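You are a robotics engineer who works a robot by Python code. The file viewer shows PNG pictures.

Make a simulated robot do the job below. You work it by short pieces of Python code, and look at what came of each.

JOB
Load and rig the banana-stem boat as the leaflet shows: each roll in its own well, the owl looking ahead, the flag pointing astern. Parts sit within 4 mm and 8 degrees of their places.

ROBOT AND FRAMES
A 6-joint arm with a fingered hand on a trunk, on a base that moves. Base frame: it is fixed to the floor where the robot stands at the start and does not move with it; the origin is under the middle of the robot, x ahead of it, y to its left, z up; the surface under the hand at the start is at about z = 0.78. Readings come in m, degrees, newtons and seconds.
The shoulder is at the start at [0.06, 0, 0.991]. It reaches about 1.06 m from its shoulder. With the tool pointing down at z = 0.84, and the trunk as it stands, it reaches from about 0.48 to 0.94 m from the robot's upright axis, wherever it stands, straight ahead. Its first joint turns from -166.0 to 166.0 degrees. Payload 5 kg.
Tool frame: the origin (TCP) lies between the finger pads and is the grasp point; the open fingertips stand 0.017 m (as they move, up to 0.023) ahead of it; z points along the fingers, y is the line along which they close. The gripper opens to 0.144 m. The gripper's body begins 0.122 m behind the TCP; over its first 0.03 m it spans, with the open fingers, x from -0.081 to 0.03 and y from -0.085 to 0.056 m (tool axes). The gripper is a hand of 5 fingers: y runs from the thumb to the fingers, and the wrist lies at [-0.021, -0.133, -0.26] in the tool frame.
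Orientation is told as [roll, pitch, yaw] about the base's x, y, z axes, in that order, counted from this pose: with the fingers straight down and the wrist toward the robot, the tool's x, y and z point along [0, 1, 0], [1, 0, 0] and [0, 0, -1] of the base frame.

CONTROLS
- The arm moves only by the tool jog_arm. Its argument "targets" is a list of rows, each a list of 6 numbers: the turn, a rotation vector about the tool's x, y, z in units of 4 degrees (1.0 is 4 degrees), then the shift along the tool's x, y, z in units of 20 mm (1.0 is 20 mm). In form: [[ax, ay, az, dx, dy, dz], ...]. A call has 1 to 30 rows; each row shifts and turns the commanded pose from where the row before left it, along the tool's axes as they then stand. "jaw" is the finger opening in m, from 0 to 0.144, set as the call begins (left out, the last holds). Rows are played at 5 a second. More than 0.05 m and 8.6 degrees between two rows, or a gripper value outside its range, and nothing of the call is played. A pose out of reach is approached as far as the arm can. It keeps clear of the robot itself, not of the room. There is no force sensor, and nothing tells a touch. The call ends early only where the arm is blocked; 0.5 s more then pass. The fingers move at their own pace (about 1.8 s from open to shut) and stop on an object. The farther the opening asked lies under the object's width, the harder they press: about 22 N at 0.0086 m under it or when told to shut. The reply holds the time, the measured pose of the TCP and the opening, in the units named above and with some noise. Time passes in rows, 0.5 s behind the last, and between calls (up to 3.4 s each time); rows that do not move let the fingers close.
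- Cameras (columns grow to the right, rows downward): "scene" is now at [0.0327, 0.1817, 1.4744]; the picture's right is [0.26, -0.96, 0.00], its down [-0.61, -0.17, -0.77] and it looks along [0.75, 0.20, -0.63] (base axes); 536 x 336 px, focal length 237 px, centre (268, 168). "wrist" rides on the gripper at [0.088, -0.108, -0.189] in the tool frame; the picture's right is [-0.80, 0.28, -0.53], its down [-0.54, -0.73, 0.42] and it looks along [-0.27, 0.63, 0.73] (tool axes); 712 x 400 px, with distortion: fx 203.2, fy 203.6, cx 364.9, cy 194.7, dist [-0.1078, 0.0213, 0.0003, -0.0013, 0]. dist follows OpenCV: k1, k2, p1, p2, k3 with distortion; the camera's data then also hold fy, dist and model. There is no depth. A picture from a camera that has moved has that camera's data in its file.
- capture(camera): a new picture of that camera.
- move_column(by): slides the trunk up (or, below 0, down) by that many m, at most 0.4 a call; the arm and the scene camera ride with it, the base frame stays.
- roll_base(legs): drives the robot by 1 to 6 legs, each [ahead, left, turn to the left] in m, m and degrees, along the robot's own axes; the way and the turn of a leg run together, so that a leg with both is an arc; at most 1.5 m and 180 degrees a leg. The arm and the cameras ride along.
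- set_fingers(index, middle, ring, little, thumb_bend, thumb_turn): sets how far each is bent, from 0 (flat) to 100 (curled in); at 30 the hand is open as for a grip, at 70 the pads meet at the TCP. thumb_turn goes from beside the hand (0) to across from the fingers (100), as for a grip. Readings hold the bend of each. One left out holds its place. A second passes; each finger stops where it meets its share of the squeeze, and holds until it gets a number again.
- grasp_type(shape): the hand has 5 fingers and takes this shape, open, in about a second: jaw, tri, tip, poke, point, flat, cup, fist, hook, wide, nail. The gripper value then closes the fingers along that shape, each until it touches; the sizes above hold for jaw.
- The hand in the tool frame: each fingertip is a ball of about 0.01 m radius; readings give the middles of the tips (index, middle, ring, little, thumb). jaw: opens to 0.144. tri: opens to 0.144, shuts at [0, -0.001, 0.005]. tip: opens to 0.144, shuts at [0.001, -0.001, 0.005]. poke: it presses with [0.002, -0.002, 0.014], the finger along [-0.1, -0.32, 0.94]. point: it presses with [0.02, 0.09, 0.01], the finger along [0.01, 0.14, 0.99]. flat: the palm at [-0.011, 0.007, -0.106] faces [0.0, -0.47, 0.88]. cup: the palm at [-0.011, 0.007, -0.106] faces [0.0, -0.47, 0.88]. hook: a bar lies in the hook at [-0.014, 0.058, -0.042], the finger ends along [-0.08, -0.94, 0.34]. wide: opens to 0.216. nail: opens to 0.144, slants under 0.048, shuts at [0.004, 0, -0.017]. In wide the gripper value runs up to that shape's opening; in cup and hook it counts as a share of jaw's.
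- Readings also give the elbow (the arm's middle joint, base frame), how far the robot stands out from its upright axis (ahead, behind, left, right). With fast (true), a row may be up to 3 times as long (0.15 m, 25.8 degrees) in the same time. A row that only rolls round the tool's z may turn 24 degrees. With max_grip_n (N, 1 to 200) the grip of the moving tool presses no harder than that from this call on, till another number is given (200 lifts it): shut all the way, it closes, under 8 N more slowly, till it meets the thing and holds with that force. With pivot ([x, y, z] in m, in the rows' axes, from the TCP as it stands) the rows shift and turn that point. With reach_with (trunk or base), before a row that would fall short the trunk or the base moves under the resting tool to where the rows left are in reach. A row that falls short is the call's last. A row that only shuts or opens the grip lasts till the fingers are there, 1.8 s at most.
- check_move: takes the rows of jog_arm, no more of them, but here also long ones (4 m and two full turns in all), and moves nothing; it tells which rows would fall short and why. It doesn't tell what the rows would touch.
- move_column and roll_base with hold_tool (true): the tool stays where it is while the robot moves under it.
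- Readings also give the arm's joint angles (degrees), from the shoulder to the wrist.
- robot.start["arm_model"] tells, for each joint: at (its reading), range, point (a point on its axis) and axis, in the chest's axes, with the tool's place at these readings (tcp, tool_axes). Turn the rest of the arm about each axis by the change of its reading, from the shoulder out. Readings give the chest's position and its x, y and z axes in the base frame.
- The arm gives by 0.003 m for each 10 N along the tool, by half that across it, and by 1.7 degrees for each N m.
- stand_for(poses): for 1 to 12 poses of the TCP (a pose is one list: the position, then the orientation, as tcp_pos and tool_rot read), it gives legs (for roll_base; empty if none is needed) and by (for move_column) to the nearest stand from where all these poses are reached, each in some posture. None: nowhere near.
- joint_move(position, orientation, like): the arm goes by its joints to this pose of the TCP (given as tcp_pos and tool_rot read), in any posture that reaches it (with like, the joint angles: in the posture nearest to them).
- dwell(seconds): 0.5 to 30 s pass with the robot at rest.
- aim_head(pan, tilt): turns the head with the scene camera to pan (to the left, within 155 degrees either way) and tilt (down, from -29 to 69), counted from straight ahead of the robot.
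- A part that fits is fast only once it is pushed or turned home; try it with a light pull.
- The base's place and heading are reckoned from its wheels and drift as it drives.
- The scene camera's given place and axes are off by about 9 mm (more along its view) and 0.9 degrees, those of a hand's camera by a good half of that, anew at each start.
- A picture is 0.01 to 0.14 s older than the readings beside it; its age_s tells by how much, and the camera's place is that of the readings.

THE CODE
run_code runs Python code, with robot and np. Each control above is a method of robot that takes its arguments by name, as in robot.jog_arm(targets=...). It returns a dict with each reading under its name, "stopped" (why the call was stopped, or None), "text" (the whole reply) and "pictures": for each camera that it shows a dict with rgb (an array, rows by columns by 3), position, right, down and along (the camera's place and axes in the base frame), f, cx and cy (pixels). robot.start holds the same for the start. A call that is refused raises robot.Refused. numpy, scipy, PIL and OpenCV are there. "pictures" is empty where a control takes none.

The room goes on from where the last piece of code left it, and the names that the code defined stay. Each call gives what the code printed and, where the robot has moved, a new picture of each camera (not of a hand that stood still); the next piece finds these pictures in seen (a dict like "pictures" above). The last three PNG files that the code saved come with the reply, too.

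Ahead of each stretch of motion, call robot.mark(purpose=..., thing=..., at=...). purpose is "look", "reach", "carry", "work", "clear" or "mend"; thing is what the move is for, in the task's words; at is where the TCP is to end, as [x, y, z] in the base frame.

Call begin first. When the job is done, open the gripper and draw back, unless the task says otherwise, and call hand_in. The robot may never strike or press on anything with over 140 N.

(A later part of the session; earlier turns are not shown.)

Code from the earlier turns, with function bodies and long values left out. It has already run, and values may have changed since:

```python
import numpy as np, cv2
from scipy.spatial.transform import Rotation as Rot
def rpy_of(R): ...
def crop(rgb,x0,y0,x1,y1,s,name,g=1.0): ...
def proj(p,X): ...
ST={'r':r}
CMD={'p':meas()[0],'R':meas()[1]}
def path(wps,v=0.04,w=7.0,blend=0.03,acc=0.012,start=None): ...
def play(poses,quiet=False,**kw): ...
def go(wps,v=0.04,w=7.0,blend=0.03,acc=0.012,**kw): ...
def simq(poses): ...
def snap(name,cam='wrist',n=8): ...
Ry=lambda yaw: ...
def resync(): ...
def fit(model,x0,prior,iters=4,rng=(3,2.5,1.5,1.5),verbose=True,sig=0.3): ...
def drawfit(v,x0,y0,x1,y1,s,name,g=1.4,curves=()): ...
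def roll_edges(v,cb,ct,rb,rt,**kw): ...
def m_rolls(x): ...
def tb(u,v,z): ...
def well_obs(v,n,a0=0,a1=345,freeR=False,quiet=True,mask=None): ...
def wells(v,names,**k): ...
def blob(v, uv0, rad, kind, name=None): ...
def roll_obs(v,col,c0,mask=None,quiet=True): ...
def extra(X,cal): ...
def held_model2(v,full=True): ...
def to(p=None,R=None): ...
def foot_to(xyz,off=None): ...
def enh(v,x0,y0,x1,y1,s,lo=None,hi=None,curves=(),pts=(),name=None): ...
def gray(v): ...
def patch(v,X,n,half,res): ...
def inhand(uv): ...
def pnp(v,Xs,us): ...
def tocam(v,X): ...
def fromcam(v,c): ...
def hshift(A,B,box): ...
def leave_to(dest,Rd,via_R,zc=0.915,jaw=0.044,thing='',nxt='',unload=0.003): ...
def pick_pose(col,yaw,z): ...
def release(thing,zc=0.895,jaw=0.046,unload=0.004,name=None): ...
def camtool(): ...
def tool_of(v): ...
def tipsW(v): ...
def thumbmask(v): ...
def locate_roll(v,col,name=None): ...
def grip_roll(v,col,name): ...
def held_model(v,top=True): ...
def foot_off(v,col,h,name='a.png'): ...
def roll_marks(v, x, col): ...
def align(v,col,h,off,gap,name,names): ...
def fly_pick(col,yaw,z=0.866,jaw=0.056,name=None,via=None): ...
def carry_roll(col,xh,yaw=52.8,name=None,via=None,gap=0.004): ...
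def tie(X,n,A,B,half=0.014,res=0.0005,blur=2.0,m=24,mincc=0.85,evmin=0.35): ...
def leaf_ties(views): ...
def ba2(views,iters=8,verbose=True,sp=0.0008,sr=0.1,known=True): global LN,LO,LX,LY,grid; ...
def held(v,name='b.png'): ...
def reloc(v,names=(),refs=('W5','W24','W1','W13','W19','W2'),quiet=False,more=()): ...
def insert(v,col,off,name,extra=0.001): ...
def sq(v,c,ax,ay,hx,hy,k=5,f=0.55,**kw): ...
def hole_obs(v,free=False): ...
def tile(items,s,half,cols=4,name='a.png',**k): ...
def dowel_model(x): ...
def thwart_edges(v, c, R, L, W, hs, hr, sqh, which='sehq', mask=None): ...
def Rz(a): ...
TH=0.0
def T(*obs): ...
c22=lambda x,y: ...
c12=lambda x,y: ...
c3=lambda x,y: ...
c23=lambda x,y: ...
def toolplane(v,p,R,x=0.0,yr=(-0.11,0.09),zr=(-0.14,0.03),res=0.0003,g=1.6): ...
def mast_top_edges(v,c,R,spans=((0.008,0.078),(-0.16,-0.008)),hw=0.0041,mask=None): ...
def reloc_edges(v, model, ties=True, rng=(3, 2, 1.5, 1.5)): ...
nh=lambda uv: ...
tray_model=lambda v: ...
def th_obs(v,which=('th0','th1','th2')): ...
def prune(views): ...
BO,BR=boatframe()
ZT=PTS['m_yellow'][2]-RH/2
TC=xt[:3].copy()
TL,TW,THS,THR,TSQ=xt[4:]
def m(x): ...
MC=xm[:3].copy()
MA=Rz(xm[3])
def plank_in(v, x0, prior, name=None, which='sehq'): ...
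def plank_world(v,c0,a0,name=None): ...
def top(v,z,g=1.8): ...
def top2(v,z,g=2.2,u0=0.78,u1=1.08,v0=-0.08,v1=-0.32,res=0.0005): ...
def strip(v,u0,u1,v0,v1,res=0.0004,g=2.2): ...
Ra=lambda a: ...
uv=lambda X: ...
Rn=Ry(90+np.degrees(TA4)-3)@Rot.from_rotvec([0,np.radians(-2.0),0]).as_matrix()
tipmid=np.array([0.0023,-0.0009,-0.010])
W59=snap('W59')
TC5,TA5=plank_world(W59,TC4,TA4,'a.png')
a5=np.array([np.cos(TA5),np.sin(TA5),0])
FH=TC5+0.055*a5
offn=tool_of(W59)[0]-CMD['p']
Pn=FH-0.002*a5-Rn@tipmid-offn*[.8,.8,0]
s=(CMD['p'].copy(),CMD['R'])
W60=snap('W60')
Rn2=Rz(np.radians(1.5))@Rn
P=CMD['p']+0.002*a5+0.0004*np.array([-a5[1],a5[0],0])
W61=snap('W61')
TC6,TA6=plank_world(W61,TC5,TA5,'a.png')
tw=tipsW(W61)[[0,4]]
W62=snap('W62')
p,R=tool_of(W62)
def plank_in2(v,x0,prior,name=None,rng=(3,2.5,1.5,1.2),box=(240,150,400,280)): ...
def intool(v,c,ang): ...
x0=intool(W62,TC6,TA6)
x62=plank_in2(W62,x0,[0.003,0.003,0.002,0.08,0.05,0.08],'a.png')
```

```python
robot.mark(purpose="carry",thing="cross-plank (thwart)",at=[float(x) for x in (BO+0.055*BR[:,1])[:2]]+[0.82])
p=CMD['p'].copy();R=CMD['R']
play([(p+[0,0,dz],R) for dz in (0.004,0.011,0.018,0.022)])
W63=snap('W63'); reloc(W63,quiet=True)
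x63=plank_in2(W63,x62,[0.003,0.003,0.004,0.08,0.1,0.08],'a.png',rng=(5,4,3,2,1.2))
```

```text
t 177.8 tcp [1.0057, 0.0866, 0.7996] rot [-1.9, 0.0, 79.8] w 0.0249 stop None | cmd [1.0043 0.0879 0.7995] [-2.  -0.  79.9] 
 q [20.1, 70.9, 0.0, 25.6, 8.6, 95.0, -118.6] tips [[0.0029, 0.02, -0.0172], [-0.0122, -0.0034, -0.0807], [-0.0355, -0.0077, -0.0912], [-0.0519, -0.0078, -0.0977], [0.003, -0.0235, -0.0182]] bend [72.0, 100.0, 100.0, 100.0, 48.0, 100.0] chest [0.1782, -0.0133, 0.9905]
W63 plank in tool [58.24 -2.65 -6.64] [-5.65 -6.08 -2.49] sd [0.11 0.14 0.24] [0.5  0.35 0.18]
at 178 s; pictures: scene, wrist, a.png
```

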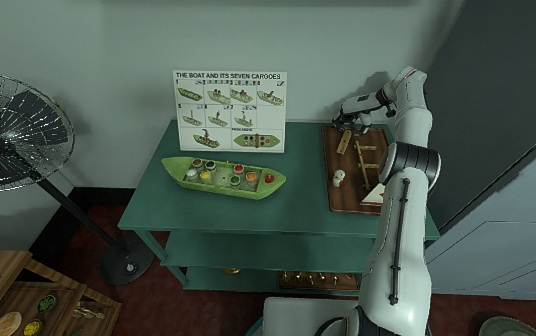

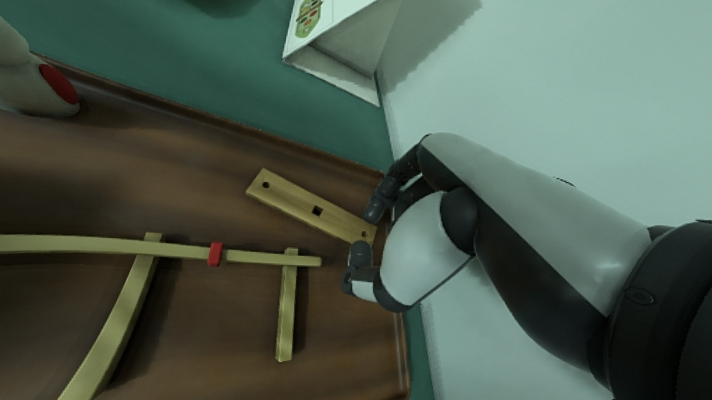

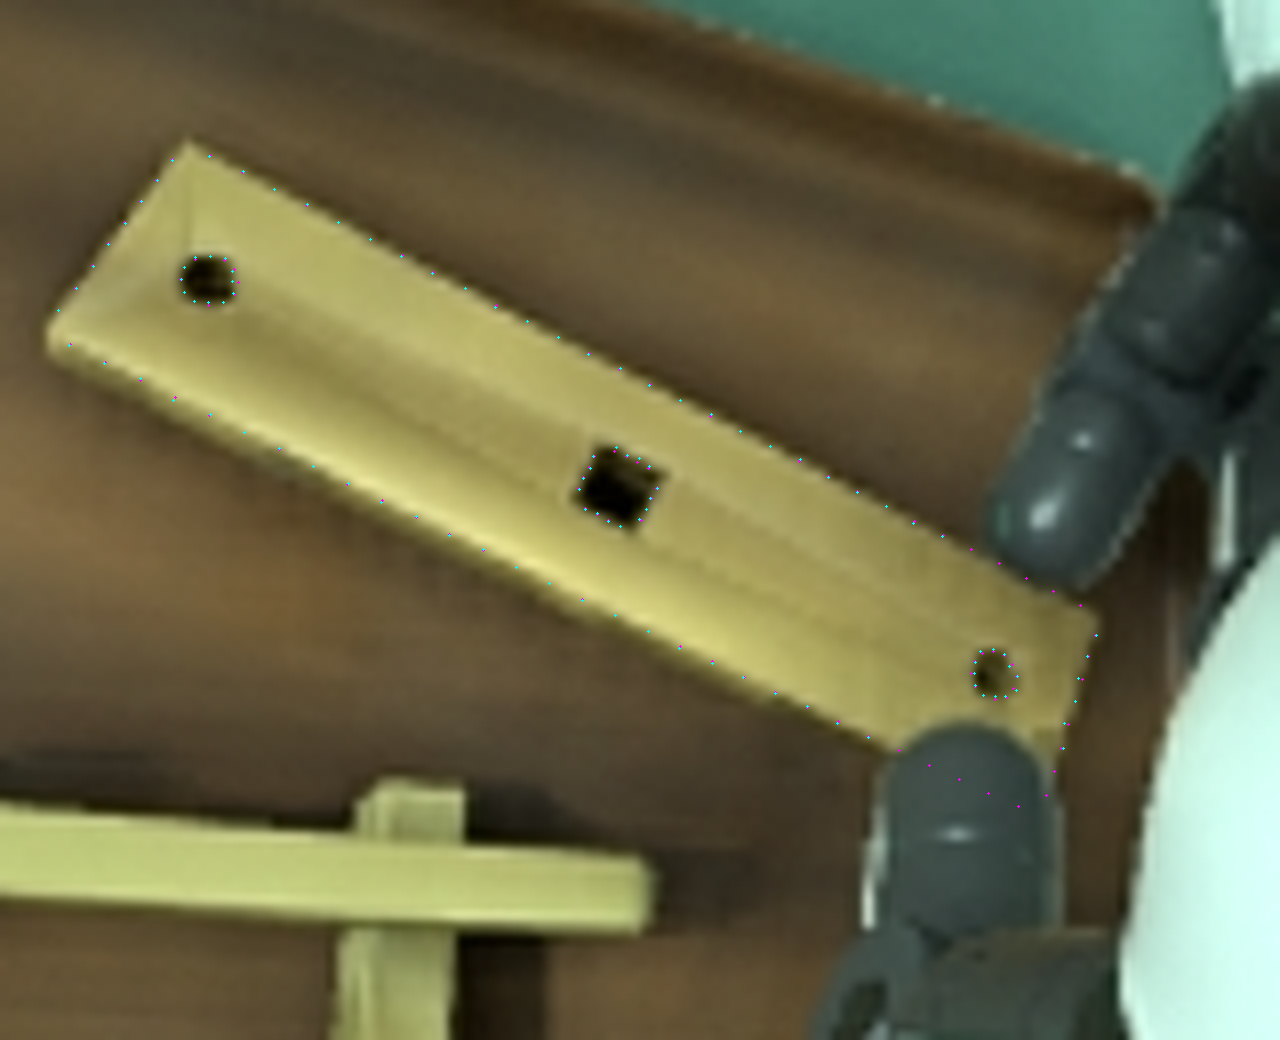

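```python
pt=np.array([0.003,-0.001,-0.0125]);offn=np.array([0.002,-0.0012,0])
def Rap(a,pit): return Ry(106.7-a)@Rot.from_rotvec([0,np.radians(pit),0]).as_matrix()
def wp(u,v,z,a,pit,*k): R=Rap(a,pit);return (tb(u,v,z)-R@pt-offn,R)+k
wps=[wp(0.979,-0.212,0.8205,32,-8),wp(0.950,-0.232,0.8215,50,-10),wp(0.919,-0.2404,0.821,67,-10),wp(0.919,-0.2404,0.814,67,-9,0.004)]
ps=path(wps,v=0.016,w=7,blend=0.02,acc=0.005);print(len(ps),simq(ps)[::3].round(1))
robot.mark(purpose="mend",thing="cross-plank (thwart): prop its end on the mast to grip it in the middle",at=[float(x) for x in wps[-1][0]])
play(ps)
W64=snap('W64'); reloc(W64,quiet=True);print(tool_of(W64)[0],W64['position']-W64['pos0'])
x64=plank_in2(W64,x63*[1,1,0,1,0,1]+[0,0,-0.012,0,0,0],[0.003,0.003,0.004,0.08,0.1,0.08],'a.png',rng=(6,4,3,2,1.2))
```

```text
11 [[  20.    66.2   34.2   11.6   88.8 -118.4    0. ]
 [  20.6   48.5   64.8   24.6   61.2 -110.9    0. ]
 [  20.3   37.7   83.2   31.3   40.   -94.1    0. ]
 [  20.    35.2   88.    31.9   33.9  -86.4    0. ]]
t 180.3 tcp [0.953, 0.032, 0.8026] rot [-8.8, 0.0, 39.7] w 0.024 stop None | cmd [0.9512 0.0324 0.8021] [-9.   0.  39.7] 
 q [20.3, 35.8, 0.0, 87.2, 32.1, 34.8, -86.8] tips [[0.0047, 0.0211, -0.0158], [-0.0122, -0.0034, -0.0807], [-0.0363, -0.0063, -0.0908], [-0.0519, -0.0078, -0.0977], [0.003, -0.0235, -0.0182]] bend [72.0, 100.0, 100.0, 100.0, 48.0, 100.0] chest [0.1776, -0.0133, 0.9906]
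Traceback (most recent call last):
  File "code99", line 8, in <module>
    W64=snap('W64'); reloc(W64,quiet=True);print(tool_of(W64)[0],W64['position']-W64['pos0'])
                     ~~~~~^^^^^^^^^^^^^^^^
  File "code52", line 18, in reloc
    s=least_squares(lambda d:np.r_[((proj(corrected(v,None,d),Xs)-us)*wt[:,None]).ravel()/0.2,d[:3]/np.radians(.1),d[3:]/.001],np.zeros(6),loss='soft_l1',x_scale=.001)
  File "code52", line 18, in <lambda>
    s=least_squares(lambda d:np.r_[((proj(corrected(v,None,d),Xs)-us)*wt[:,None]).ravel()/0.2,d[:3]/np.radians(.1),d[3:]/.001],np.zeros(6),loss='soft_l1',x_scale=.001)
                                     ~~~~^^^^^^^^^^^^^^^^^^^^^^^^
  File "code3", line 6, in proj
    X=np.atleast_2d(np.asarray(X,float)); c=(X-p['position'])@camR(p)
                                             ~^~~~~~~~~~~~~~
ValueError: operands could not be broadcast together with shapes (1,0) (3,)
at 180 s; pictures: scene, wrist
```

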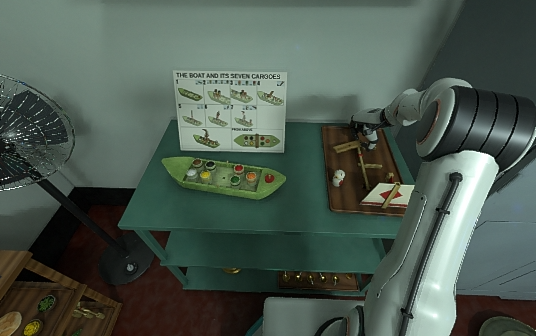

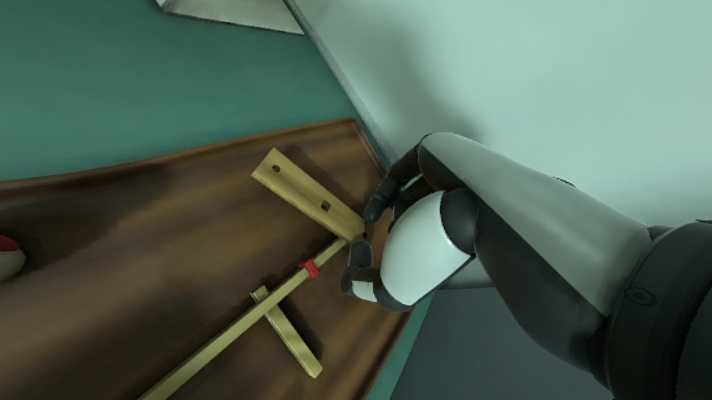

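```python
p,R=tool_of(W64);print(p,W64['tcp'])
# start from three picked points
from scipy.optimize import least_squares
def pnp_plank(v,obs,x0):
    p,R=tool_of(v)
    def f(x):
        A=R@Rot.from_rotvec(x[3:]).as_matrix()@np.diag([1,-1,-1.]);c=p+R@x[:3]
        return np.r_[(proj(v,np.array([c+A@np.array(o[0]) for o in obs]))-np.array([o[1] for o in obs])).ravel(),(x-x0)/[.01,.01,.01,.2,.2,.2]]
    return least_squares(f,x0).x
x0=pnp_plank(W64,[((0.055,0,0),(276,168.5)),((0,0,0),(326,206)),((0.067,-0.015,0),(274,148)),((0.067,0.015,0),(251,174.5))],x63*[1,1,0,1,0,1]+[0,0,-0.012,0,0,0])
print(x0)
x64=plank_in2(W64,x0,[0.003,0.003,0.004,0.08,0.1,0.08],'a.png',rng=(3,2,1.2),box=(240,140,400,290))
def plank_abs(v,x):
    p,R=tool_of(v);return p+R@x[:3],R@Rot.from_rotvec(x[3:]).as_matrix()@np.diag([1,-1,-1.])
c,A=plank_abs(W64,x64)
for nm,q in dict(centre=(0,0,0),nearI=(0.067,-0.015,0),nearT=(0.067,0.015,0),far=(-0.055,0,0),farI=(-0.055,-0.015,0),farT=(-0.055,0.015,0)).items(): X=c+A@np.array(q);print(nm,uv(X),X[2].round(4))
```

```text
[0.953  0.0309 0.8022] [0.953  0.032  0.8026]
[ 0.0559 -0.0032 -0.0248 -0.2167  0.1448 -0.0057]
W64 plank in tool [ 55.87  -3.26 -24.17] [-3.79 13.22 -2.45] sd [0.07 0.22 0.33] [0.45 0.36 0.26]
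centre [ 0.8955 -0.1918] 0.8175
nearI [ 0.8798 -0.1253] 0.8235
nearT [ 0.8528 -0.1382] 0.8215
far [ 0.9195 -0.2412] 0.8134
farI [ 0.933  -0.2347] 0.8144
farT [ 0.906  -0.2476] 0.8124
at 180 s; pictures: a.png
```

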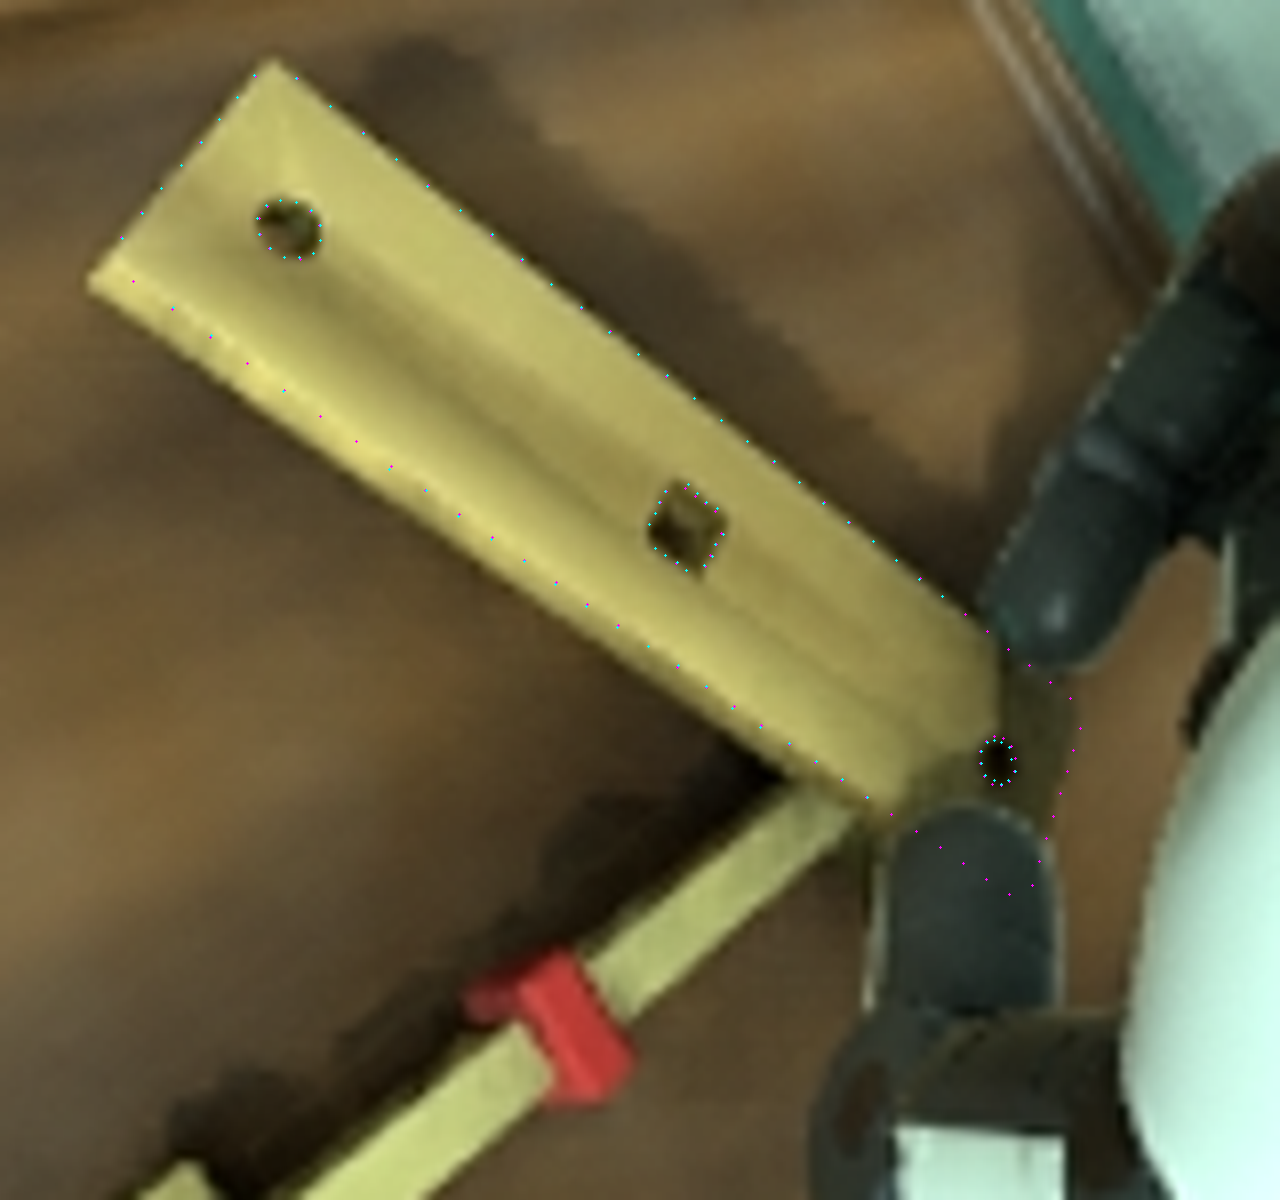

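```python
p=CMD['p'].copy();R=CMD['R']
play([(p+[0,0,dz],R) for dz in (0.001,0.002,0.003)])
W65=snap('W65');print(tool_of(W65)[0])
crop(W65['rgbf'],240,140,400,290,8,'b.png',1.5)
def report(v,x):
    c,A=plank_abs(v,x)
    for nm,q in dict(centre=(0,0,0),nearI=(0.067,-0.015,0),nearT=(0.067,0.015,0),far=(-0.055,0,0)).items(): X=c+A@np.array(q);print(nm,uv(X),X[2].round(4),end='; ')
    print()
def plank_search(v,x0,name='a.png',box=(240,140,400,290),pits=(-8,-4,0,4,8,13)):
    best=None
    for pit in pits:
        x=x0.copy();A0=Rot.from_rotvec(x0[3:]).as_matrix();h=x0[:3]-A0@[0.055,0,0];x[4]=np.radians(pit);x[:3]=h+Rot.from_rotvec(x[3:]).as_matrix()@[0.055,0,0]
        y=plank_in2(v,x,[0.003,0.003,0.004,0.08,0.1,0.08],None,rng=(3,2,1.2))
        if best is None or fit.sd.sum()<best[0]: best=(fit.sd.sum(),y)
    return plank_in2(v,best[1],[0.003,0.003,0.004,0.08,0.1,0.08],name,rng=(2,1.2),box=box)
x65=plank_search(W65,x64);report(W65,x65)
```

```text
t 181.3 tcp [0.9507, 0.0316, 0.8064] rot [-8.8, -0.1, 39.7] w 0.0228 stop None | cmd [0.9512 0.0324 0.8051] [-9.   0.  39.7] 
 q [20.3, 35.3, 0.0, 87.5, 31.9, 35.0, -86.6] tips [[0.0047, 0.0211, -0.0158], [-0.0122, -0.0034, -0.0807], [-0.0363, -0.0063, -0.0908], [-0.0519, -0.0078, -0.0977], [0.003, -0.0247, -0.0166]] bend [72.0, 100.0, 100.0, 100.0, 48.0, 100.0] chest [0.1777, -0.0133, 0.9905]
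[0.9516 0.0313 0.8042]
W65 plank in tool [55.39 -1.15 -6.95] [-2.51  1.04 -3.45] sd [0.43 1.36 2.53] [1.98 1.7  0.8 ]
W65 plank in tool [ 57.19  -4.93 -16.64] [-18.06   7.04  -1.88] sd [0.11 0.2  0.36] [1.12 0.51 0.27]
W65 plank in tool [ 57.21  -4.98 -16.58] [-18.73   6.78  -1.64] sd [0.12 0.21 0.39] [1.22 0.56 0.28]
W65 plank in tool [ 57.27  -3.5  -17.01] [-4.5   6.71 -2.53] sd [0.09 0.19 0.32] [0.49 0.4  0.24]
W65 plank in tool [ 57.26  -3.52 -17.04] [-4.49  6.75 -2.55] sd [0.09 0.19 0.32] [0.49 0.4  0.24]
W65 plank in tool [ 57.26  -3.53 -17.05] [-4.48  6.77 -2.56] sd [0.09 0.19 0.32] [0.49 0.4  0.24]
W65 plank in tool [ 57.27  -3.51 -17.02] [-4.49  6.73 -2.54] sd [0.09 0.19 0.32] [0.49 0.4  0.24]
centre [ 0.894  -0.1908] 0.8122; nearI [ 0.8785 -0.1239] 0.8107; nearT [ 0.8516 -0.137 ] 0.8085; far [ 0.9179 -0.2403] 0.8144;
at 181 s; pictures: scene, wrist, b.png, a.png
```

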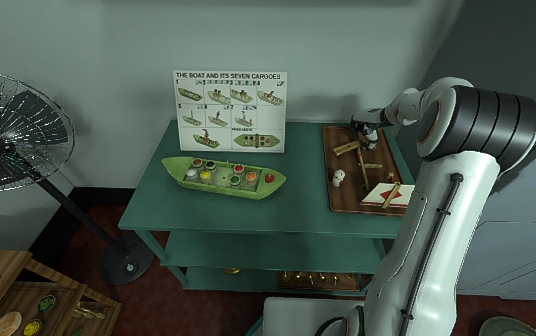

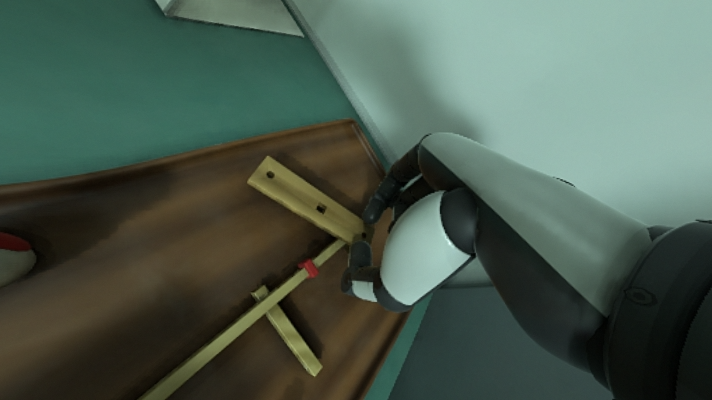

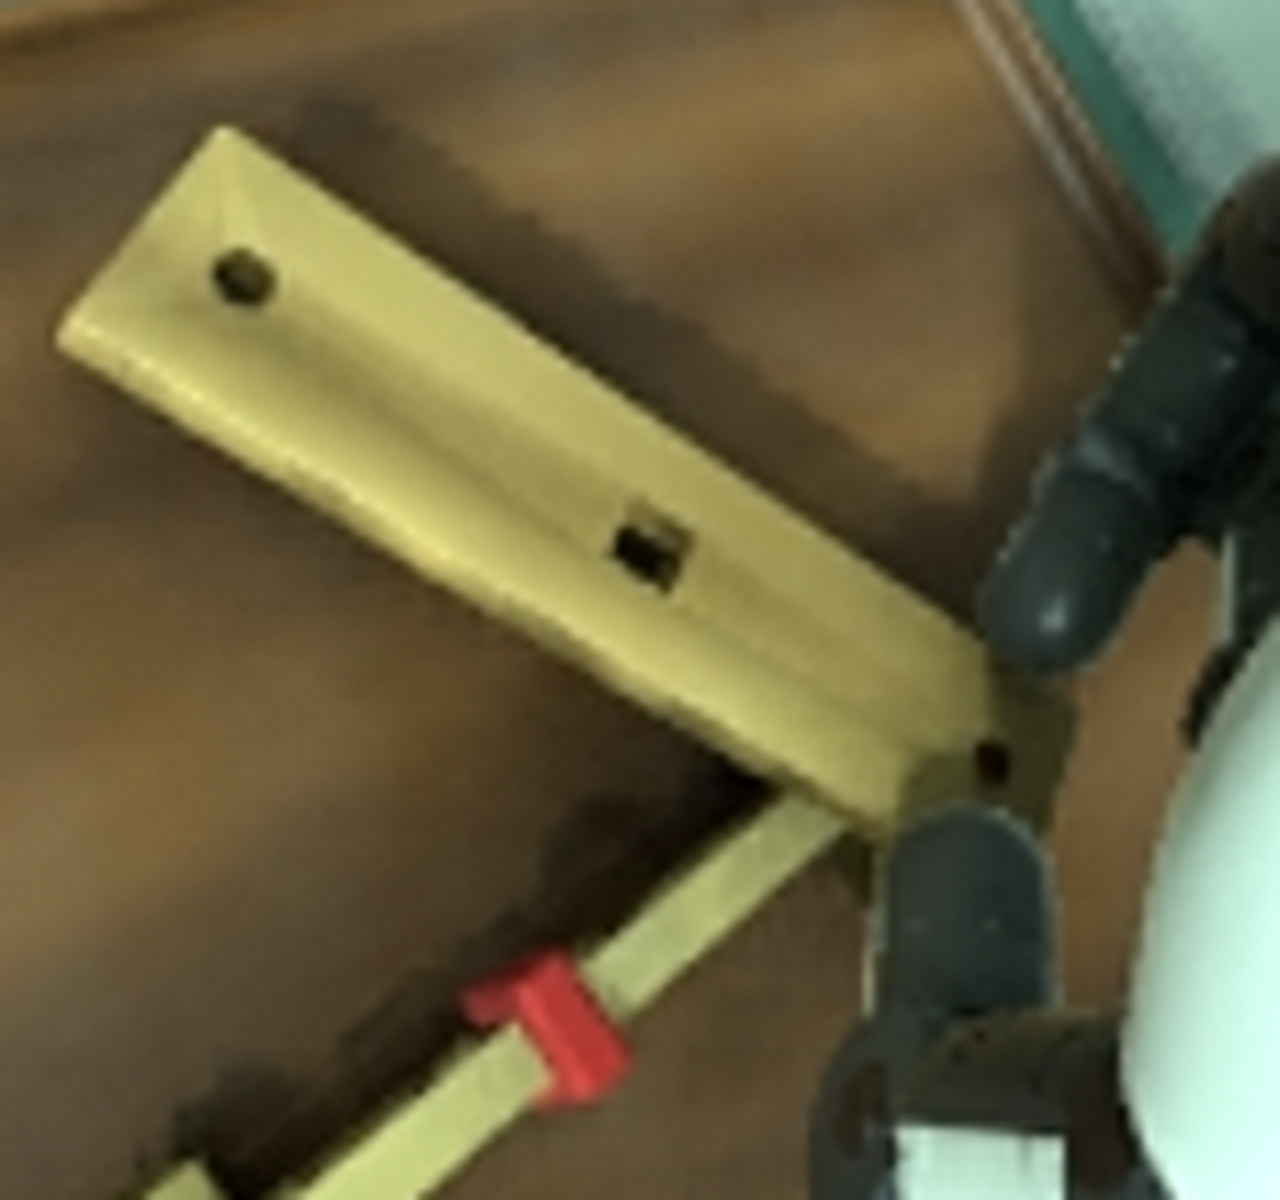

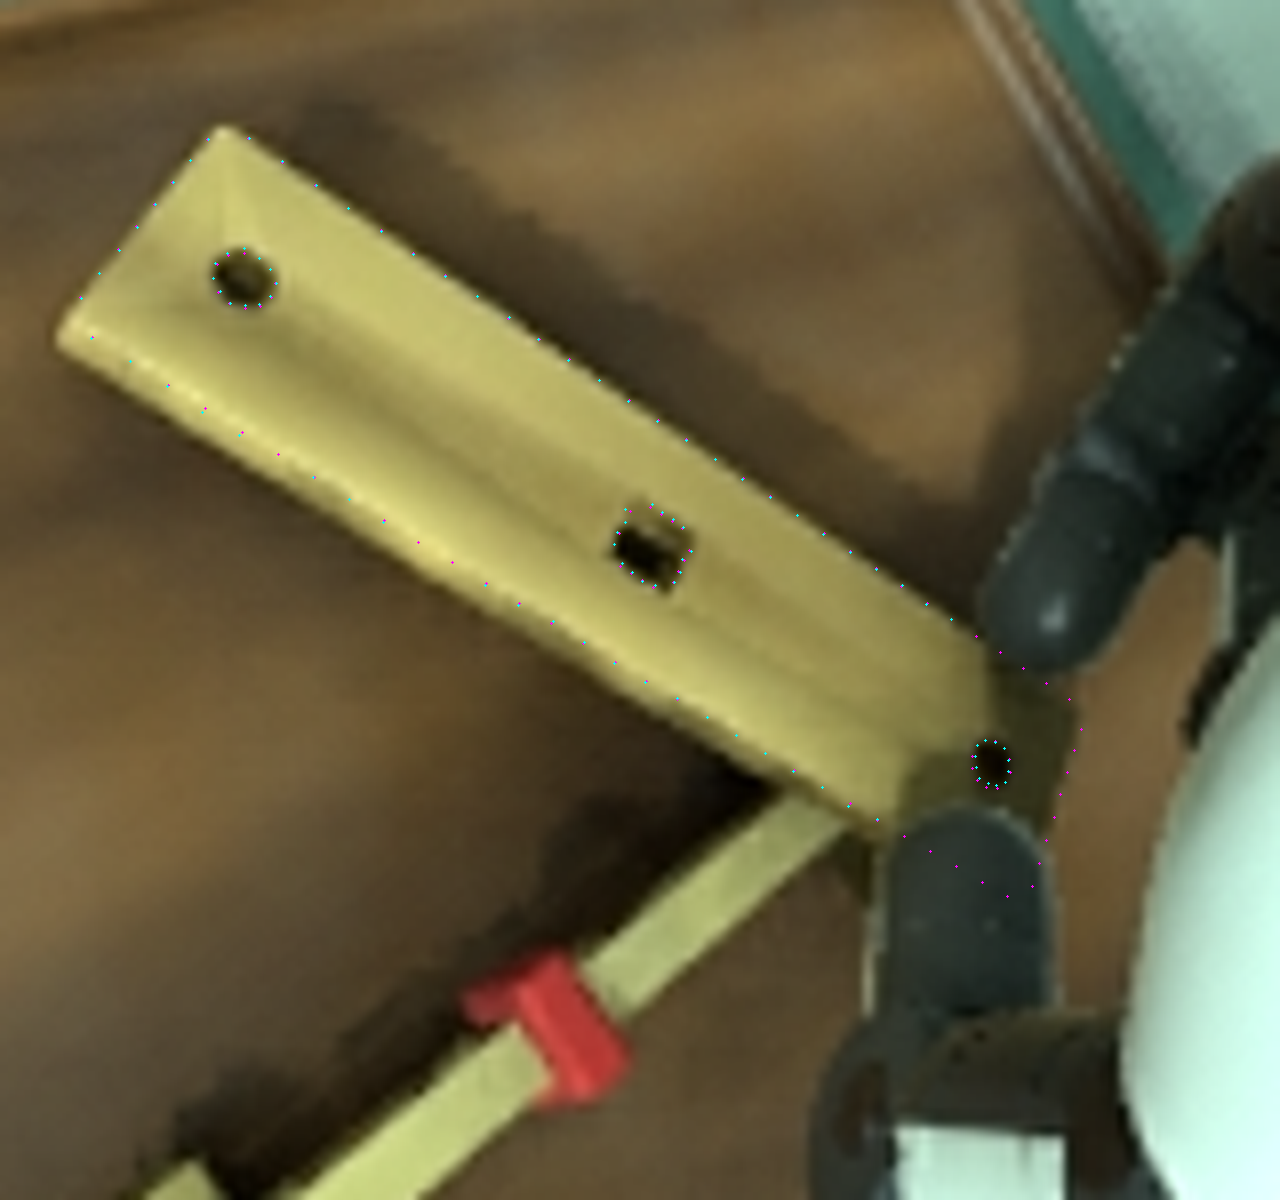

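```python
p=CMD['p'].copy();R=CMD['R']
play([(p+[0,0,0.0013],R),(p+[0,0,0.0026],R)],quiet=True)
c,A=plank_abs(W65,x65)
Rc=Rap(65,-9);Pc=np.r_[c[:2],0.803]-0.033*Rc[:,2]-offn
robot.mark(purpose="mend",thing="cross-plank (thwart): grip it in the middle",at=[float(c[0]),float(c[1]),0.806])
s=(CMD['p'].copy(),R)
play([s,s]+path([(s[0]+[0,0,0.016],R,0.008),(Pc,Rc)],v=0.02,blend=0.008,acc=0.005),jaw=0.036)
r=robot.grasp_type(shape='tip');ST['r']=r
W66=snap('W66');print(tool_of(W66)[0])
crop(W66['rgbf'],260,170,420,310,8,'b.png',1.5)
```

```text
t 185.4 tcp [0.9074, 0.0773, 0.8369] rot [-9.2, 0.0, 41.6] w 0.037 stop None | cmd [0.9057 0.0797 0.8356] [-9.   0.  41.7] 
 q [16.2, 26.6, 0.0, 96.6, 31.2, 33.0, -83.6] tips [[0.0032, 0.029, -0.0159], [-0.0116, -0.0058, -0.0666], [-0.0362, -0.0102, -0.0794], [-0.0524, -0.0111, -0.0876], [0.0033, -0.0299, -0.018]] bend [70.0, 93.0, 95.0, 96.0, 48.0, 100.0] chest [0.1776, -0.0132, 0.9906]
[0.9059 0.0754 0.8374]
at 189 s; pictures: scene, wrist, b.png
```

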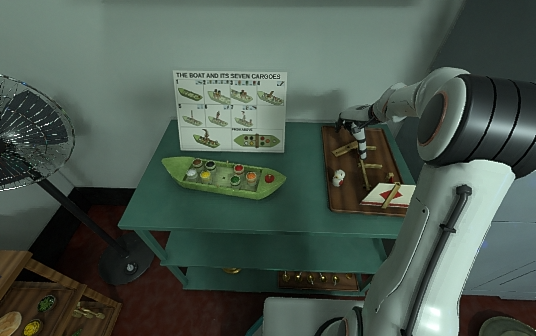

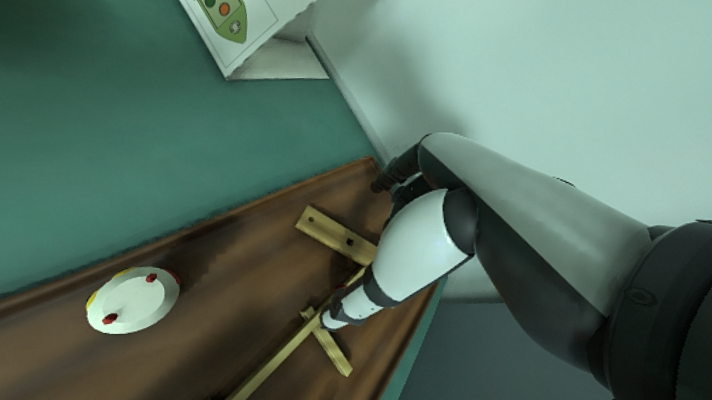

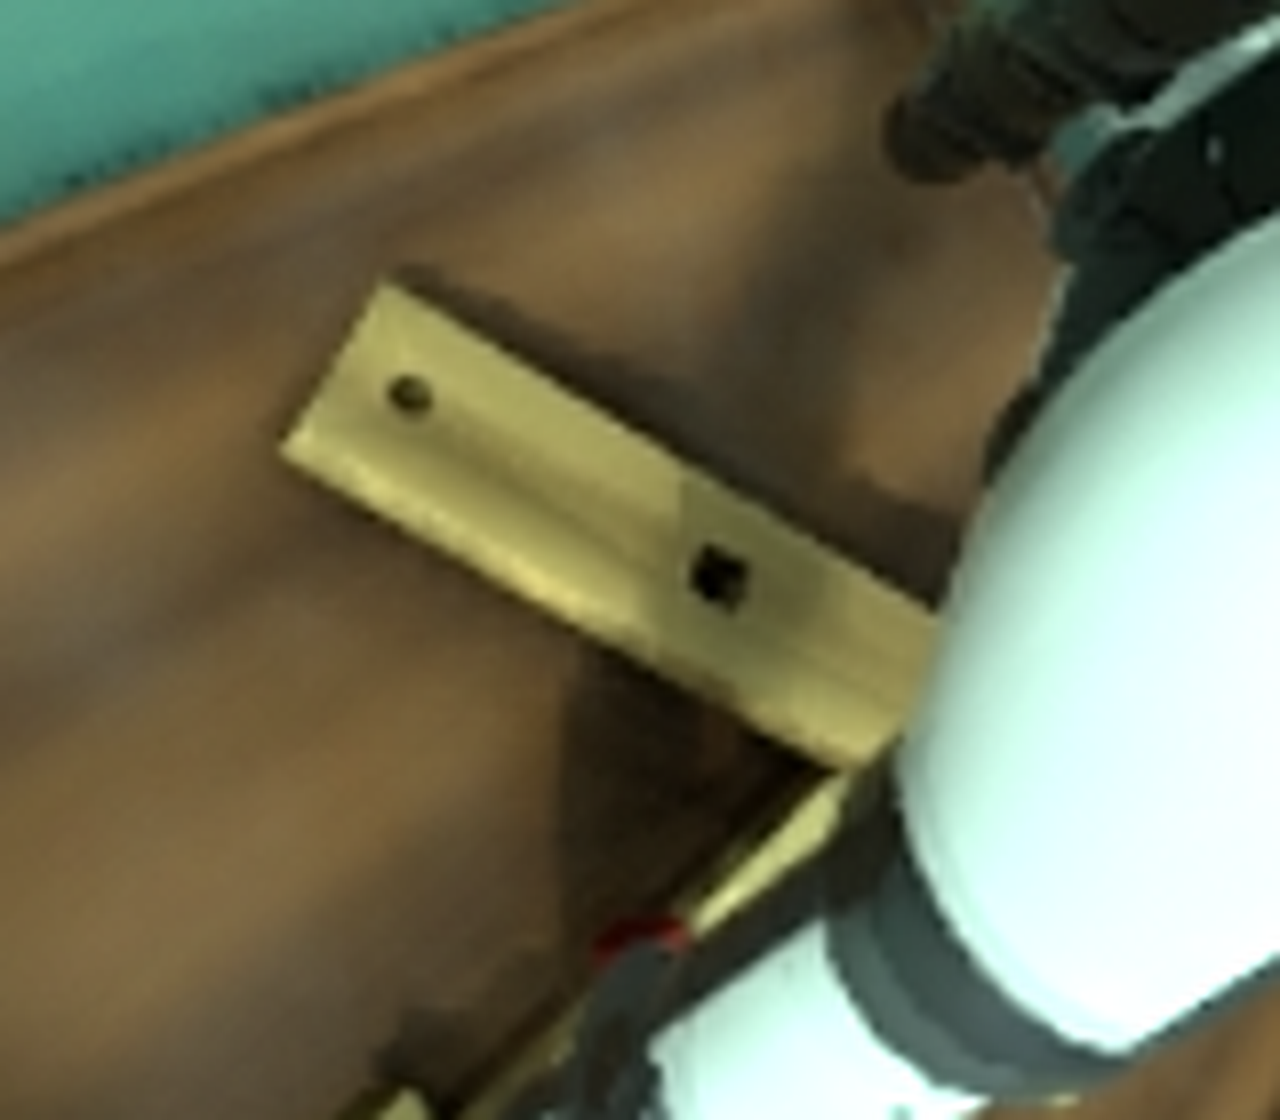

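```python
try: reloc(W66)
except Exception as e: print('reloc',e)
p,R=tool_of(W66);print(p,rpy_of(R),W66['tcp'])
px=lambda X,Y:(260+X/8,170+Y/8)
def pnp_world(v,obs,x0,sd):
    def f(x):
        A=Rz(x[3])@Rot.from_euler('yx',[x[4],x[5]]).as_matrix()
        return np.r_[(proj(v,np.array([x[:3]+A@np.array(o[0]) for o in obs]))-np.array([o[1] for o in obs])).ravel(),(x-x0)/sd]
    return least_squares(f,x0,x_scale=sd).x
# plank's +a points to its near (left) end
AW=lambda x:Rz(x[3])@Rot.from_euler('xy',[x[5],x[4]]).as_matrix()
xw0=np.r_[c[:2],0.8045,np.arctan2(A[1,0],A[0,0]),np.radians(9),0]
obs=[((0.055,0,0),px(408,394)),((0,0,0),px(720,578)),((0.067,-0.015,0),px(385,280)),((0.067,0.015,0),px(282,440))]
xw0=pnp_world(W66,obs,xw0,np.array([.01,.01,.001,.2,.02,.05]))
def plank_w6(v,x0,prior,name=None,lean=False,box=(270,180,400,290)):
    p,R=tool_of(v);tp=proj(v,tipsW(v)[[0,4]]);mk=thumbmask(v)
    mask=lambda uv:mk(uv)&(np.linalg.norm(uv-tp[0],axis=1)>11)&(uv[:,0]<372)
    x=fit(lambda x:thwart_edges(v,x[:3],AW(x),TL,TW,0.055,THR,TSQ,'sehq',mask),x0,prior,rng=(2.5,1.5,1.2),verbose=False)
    print(v['name'],x[:3].round(4),np.degrees(x[3:]).round(2),'sd',(fit.sd[:3]*1e3).round(2),np.degrees(fit.sd[3:]).round(2))
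    if name: drawfit(v,*box,9,name,g=1.5)
    return x
xw=plank_w6(W66,xw0,[.003,.003,.003,.05,.05,.1],'a.png')
A=AW(xw)
for nm,q in dict(nearI=(0.067,-0.015,-.006),nearT=(0.067,0.015,-.006),m1=(-0.048,-0.015,-.006),m2=(-0.034,0.015,-.006)).items(): X=xw[:3]+A@np.array(q);print(nm,uv(X),X[2].round(4))
```

```text
W66 ties 2 med 0.31 rot [-0.01 -0.05 -0.04] shift [0.8 0.2 0. ] well res 
[0.9069 0.0755 0.8375] [-9.1336 -0.0055 41.5747] [0.9074 0.0772 0.8371]
W66 [0.9126 0.0726 0.8077] [130.38  11.28 -11.64] sd [0.47 0.11 0.73] [0.75 1.51 1.53]
nearI [ 0.8833 -0.1272] 0.7918
nearT [ 0.8569 -0.14  ] 0.7859
m1 [ 0.9286 -0.2305] 0.8143
m2 [ 0.8966 -0.2308] 0.8056
at 189 s; pictures: a.png
```

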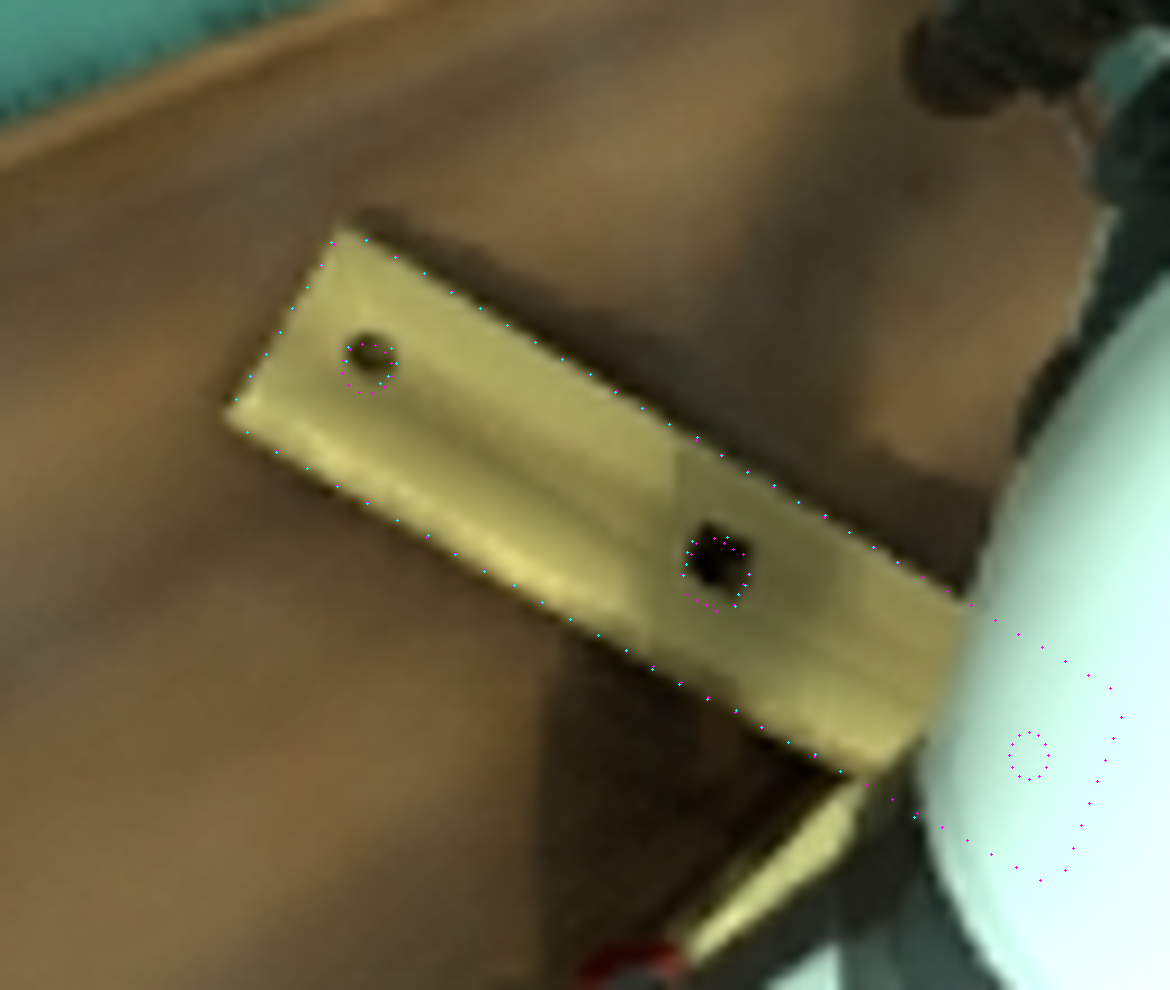

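```python
TH=0.006
xw=plank_w6(W66,xw0,[.003,.003,.003,.05,.05,.1],'a.png')
ma=MA[:,0];mb=MA[:,1];E0=MC+0.004*mb
def rest(y):
    def f(z):
        x=np.r_[y[:2],z[0],y[2],z[1],z[2]];A=AW(x);n=A[:,2];b=x[:3]-TH*n
        return [(b+A@[0.067,-0.015,0])[2]-ZT,(E0-b)@n,0.05*ma@n]
    z=least_squares(f,[0.805,0.15,0.05],x_scale=[.001,.02,.02],xtol=1e-12,ftol=1e-14,gtol=1e-14).x;return np.r_[y[:2],z[0],y[2],z[1],z[2]]
def plank_rest(v,y0,name=None):
    tp=proj(v,tipsW(v)[[0,4]]);mk=thumbmask(v)
    mask=lambda uv:mk(uv)&(np.linalg.norm(uv-tp[0],axis=1)>11)&(uv[:,0]<372)
    def m(y):
        x=rest(y);return thwart_edges(v,x[:3],AW(x),TL,TW,0.055,THR,TSQ,'sehq',mask)
    y=fit(m,y0,[.003,.003,.05],rng=(2.5,1.5,1.2));x=rest(y);print(x[:3].round(4),np.degrees(x[3:]).round(2))
    if name: drawfit(v,270,180,400,290,9,name,g=1.5)
    return x
xr=plank_rest(W66,xw[[0,1,3]],'b.png')
```

```text
W66 [0.9138 0.0738 0.8078] [130.08  12.09   1.79] sd [0.47 0.11 0.78] [0.56 1.07 1.04]
fit [0.9153 0.0741 2.2956] sd*1e3 [0.12 0.12 3.11] n 81 mad px 0.25
[0.9153 0.0741 0.8057] [131.53   9.27   4.89]
at 189 s; pictures: a.png, b.png
```

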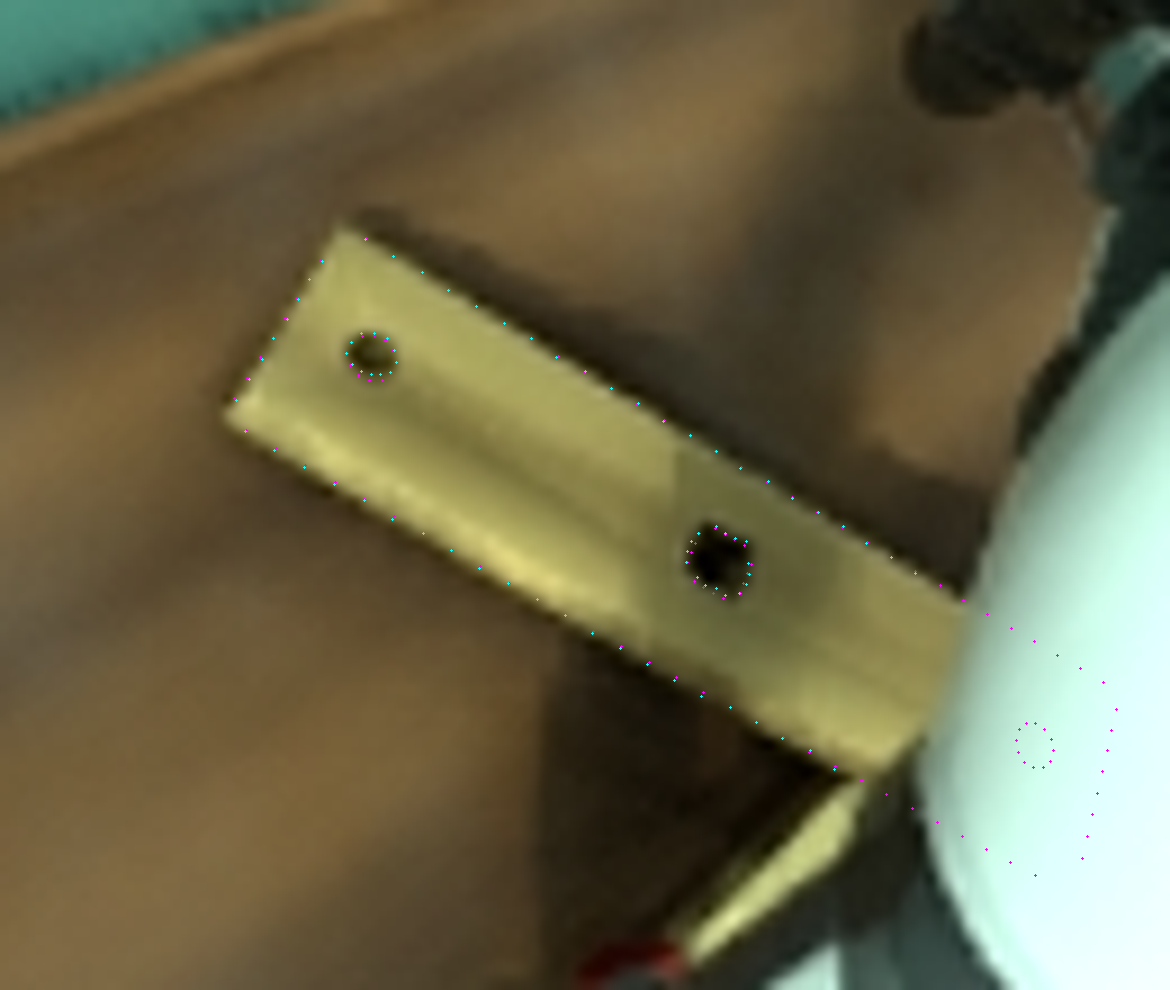

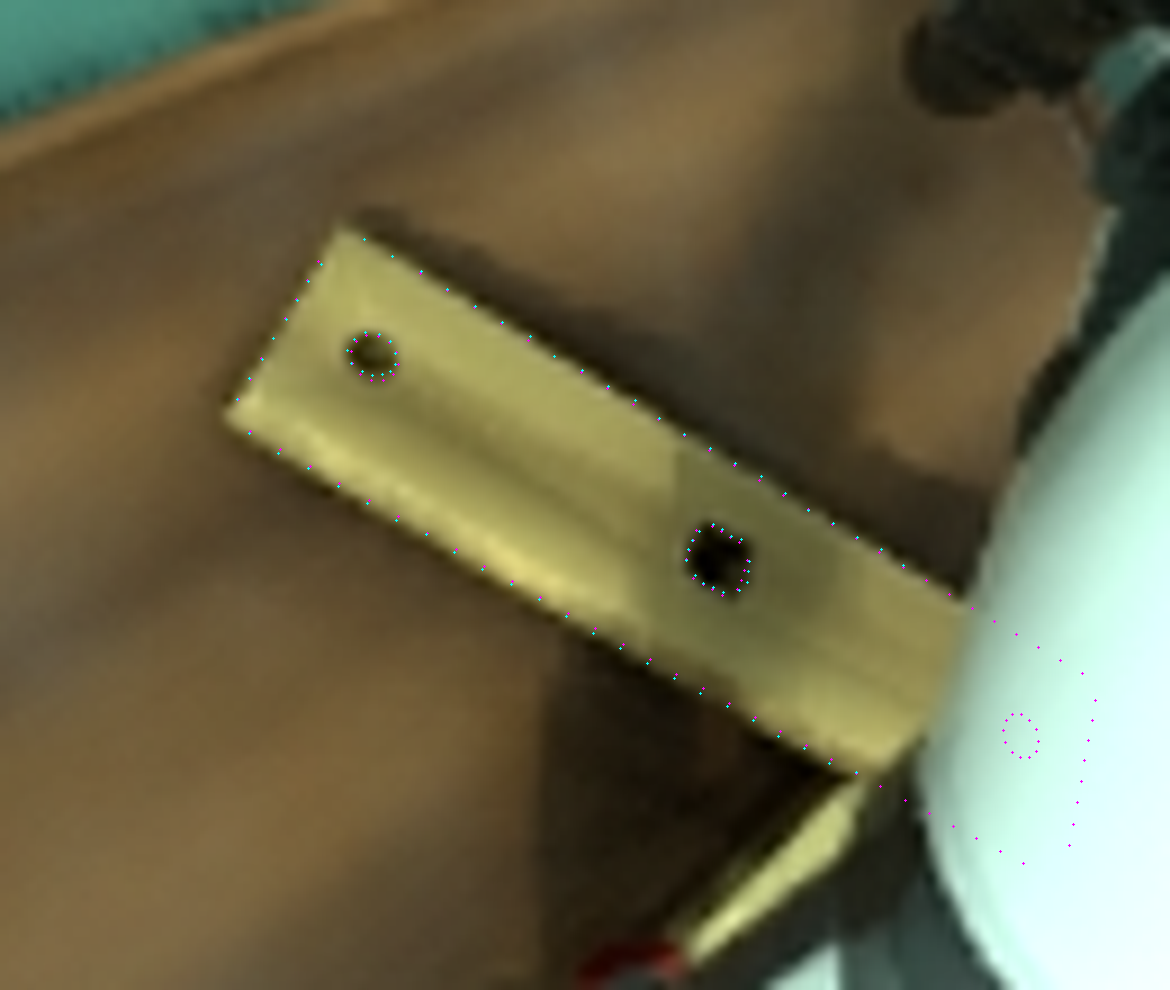

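```python
xg=0.6*xr+0.4*xw
Rg=AW(xg)@np.diag([1,-1,-1.]);XG=np.array([0.0004,-0.0007,0.001])
Pg=xg[:3]-Rg@XG;offg=np.array([0.0015,-0.0025,0.001])
print(rpy_of(Rg),Pg)
s=(CMD['p'].copy(),CMD['R'])
play([s]*3+path([(Pg-offg-0.022*Rg[:,2],Rg,0.004),(Pg-offg-0.007*Rg[:,2],Rg,0.005)],blend=0.005,acc=0.002),jaw=0.038,max_grip_n=6)
W67=snap('W67');print(tool_of(W67)[0])
def xtool(v,x):
    p,R=tool_of(v);return np.r_[R.T@(x[:3]-p),Rot.from_matrix(R.T@AW(x)@np.diag([1,-1,-1.])).as_rotvec()]
xw=plank_w6(W67,xg,[.003,.003,.003,.05,.05,.1],'a.png');xr=plank_rest(W67,xw[[0,1,3]],'b.png')
for x in (xw,xr): t=xtool(W67,x);print((t[:3]*1e3).round(1),np.degrees(t[3:]).round(1))
```

```text
[-10.4164   3.5941  40.2875] [0.9154 0.0743 0.8076]
t 195.4 tcp [0.9133, 0.0767, 0.8126] rot [-10.3, 3.8, 40.5] w 0.0375 stop None | cmd [0.9134 0.0781 0.8135] [-10.4   3.6  40.3] 
 q [14.5, 30.0, 0.0, 93.9, 22.3, 31.5, -74.0] tips [[0.0, 0.0285, 0.0056], [-0.0123, -0.0045, -0.0673], [-0.0347, -0.01, -0.0778], [-0.0508, -0.0126, -0.0879], [-0.0004, -0.0303, 0.0042]] bend [59.0, 93.0, 95.0, 96.0, 60.0, 100.0] chest [0.1777, -0.0132, 0.9905]
[0.9141 0.0765 0.8124]
W67 [0.9153 0.0753 0.8065] [130.22  12.54   1.41] sd [0.44 0.12 0.67] [0.52 1.03 1.28]
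fit [0.9159 0.0755 2.2992] sd*1e3 [0.13 0.13 3.39] n 63 mad px 0.26
[0.9159 0.0755 0.8056] [131.73   9.14   4.87]
[-0.5  0.5  6.1] [-2.3 -2.2  0.9]
[-0.6  1.2  6.9] [ 0.9  1.1 -0.7]
at 195 s; pictures: scene, wrist, a.png, b.png
```

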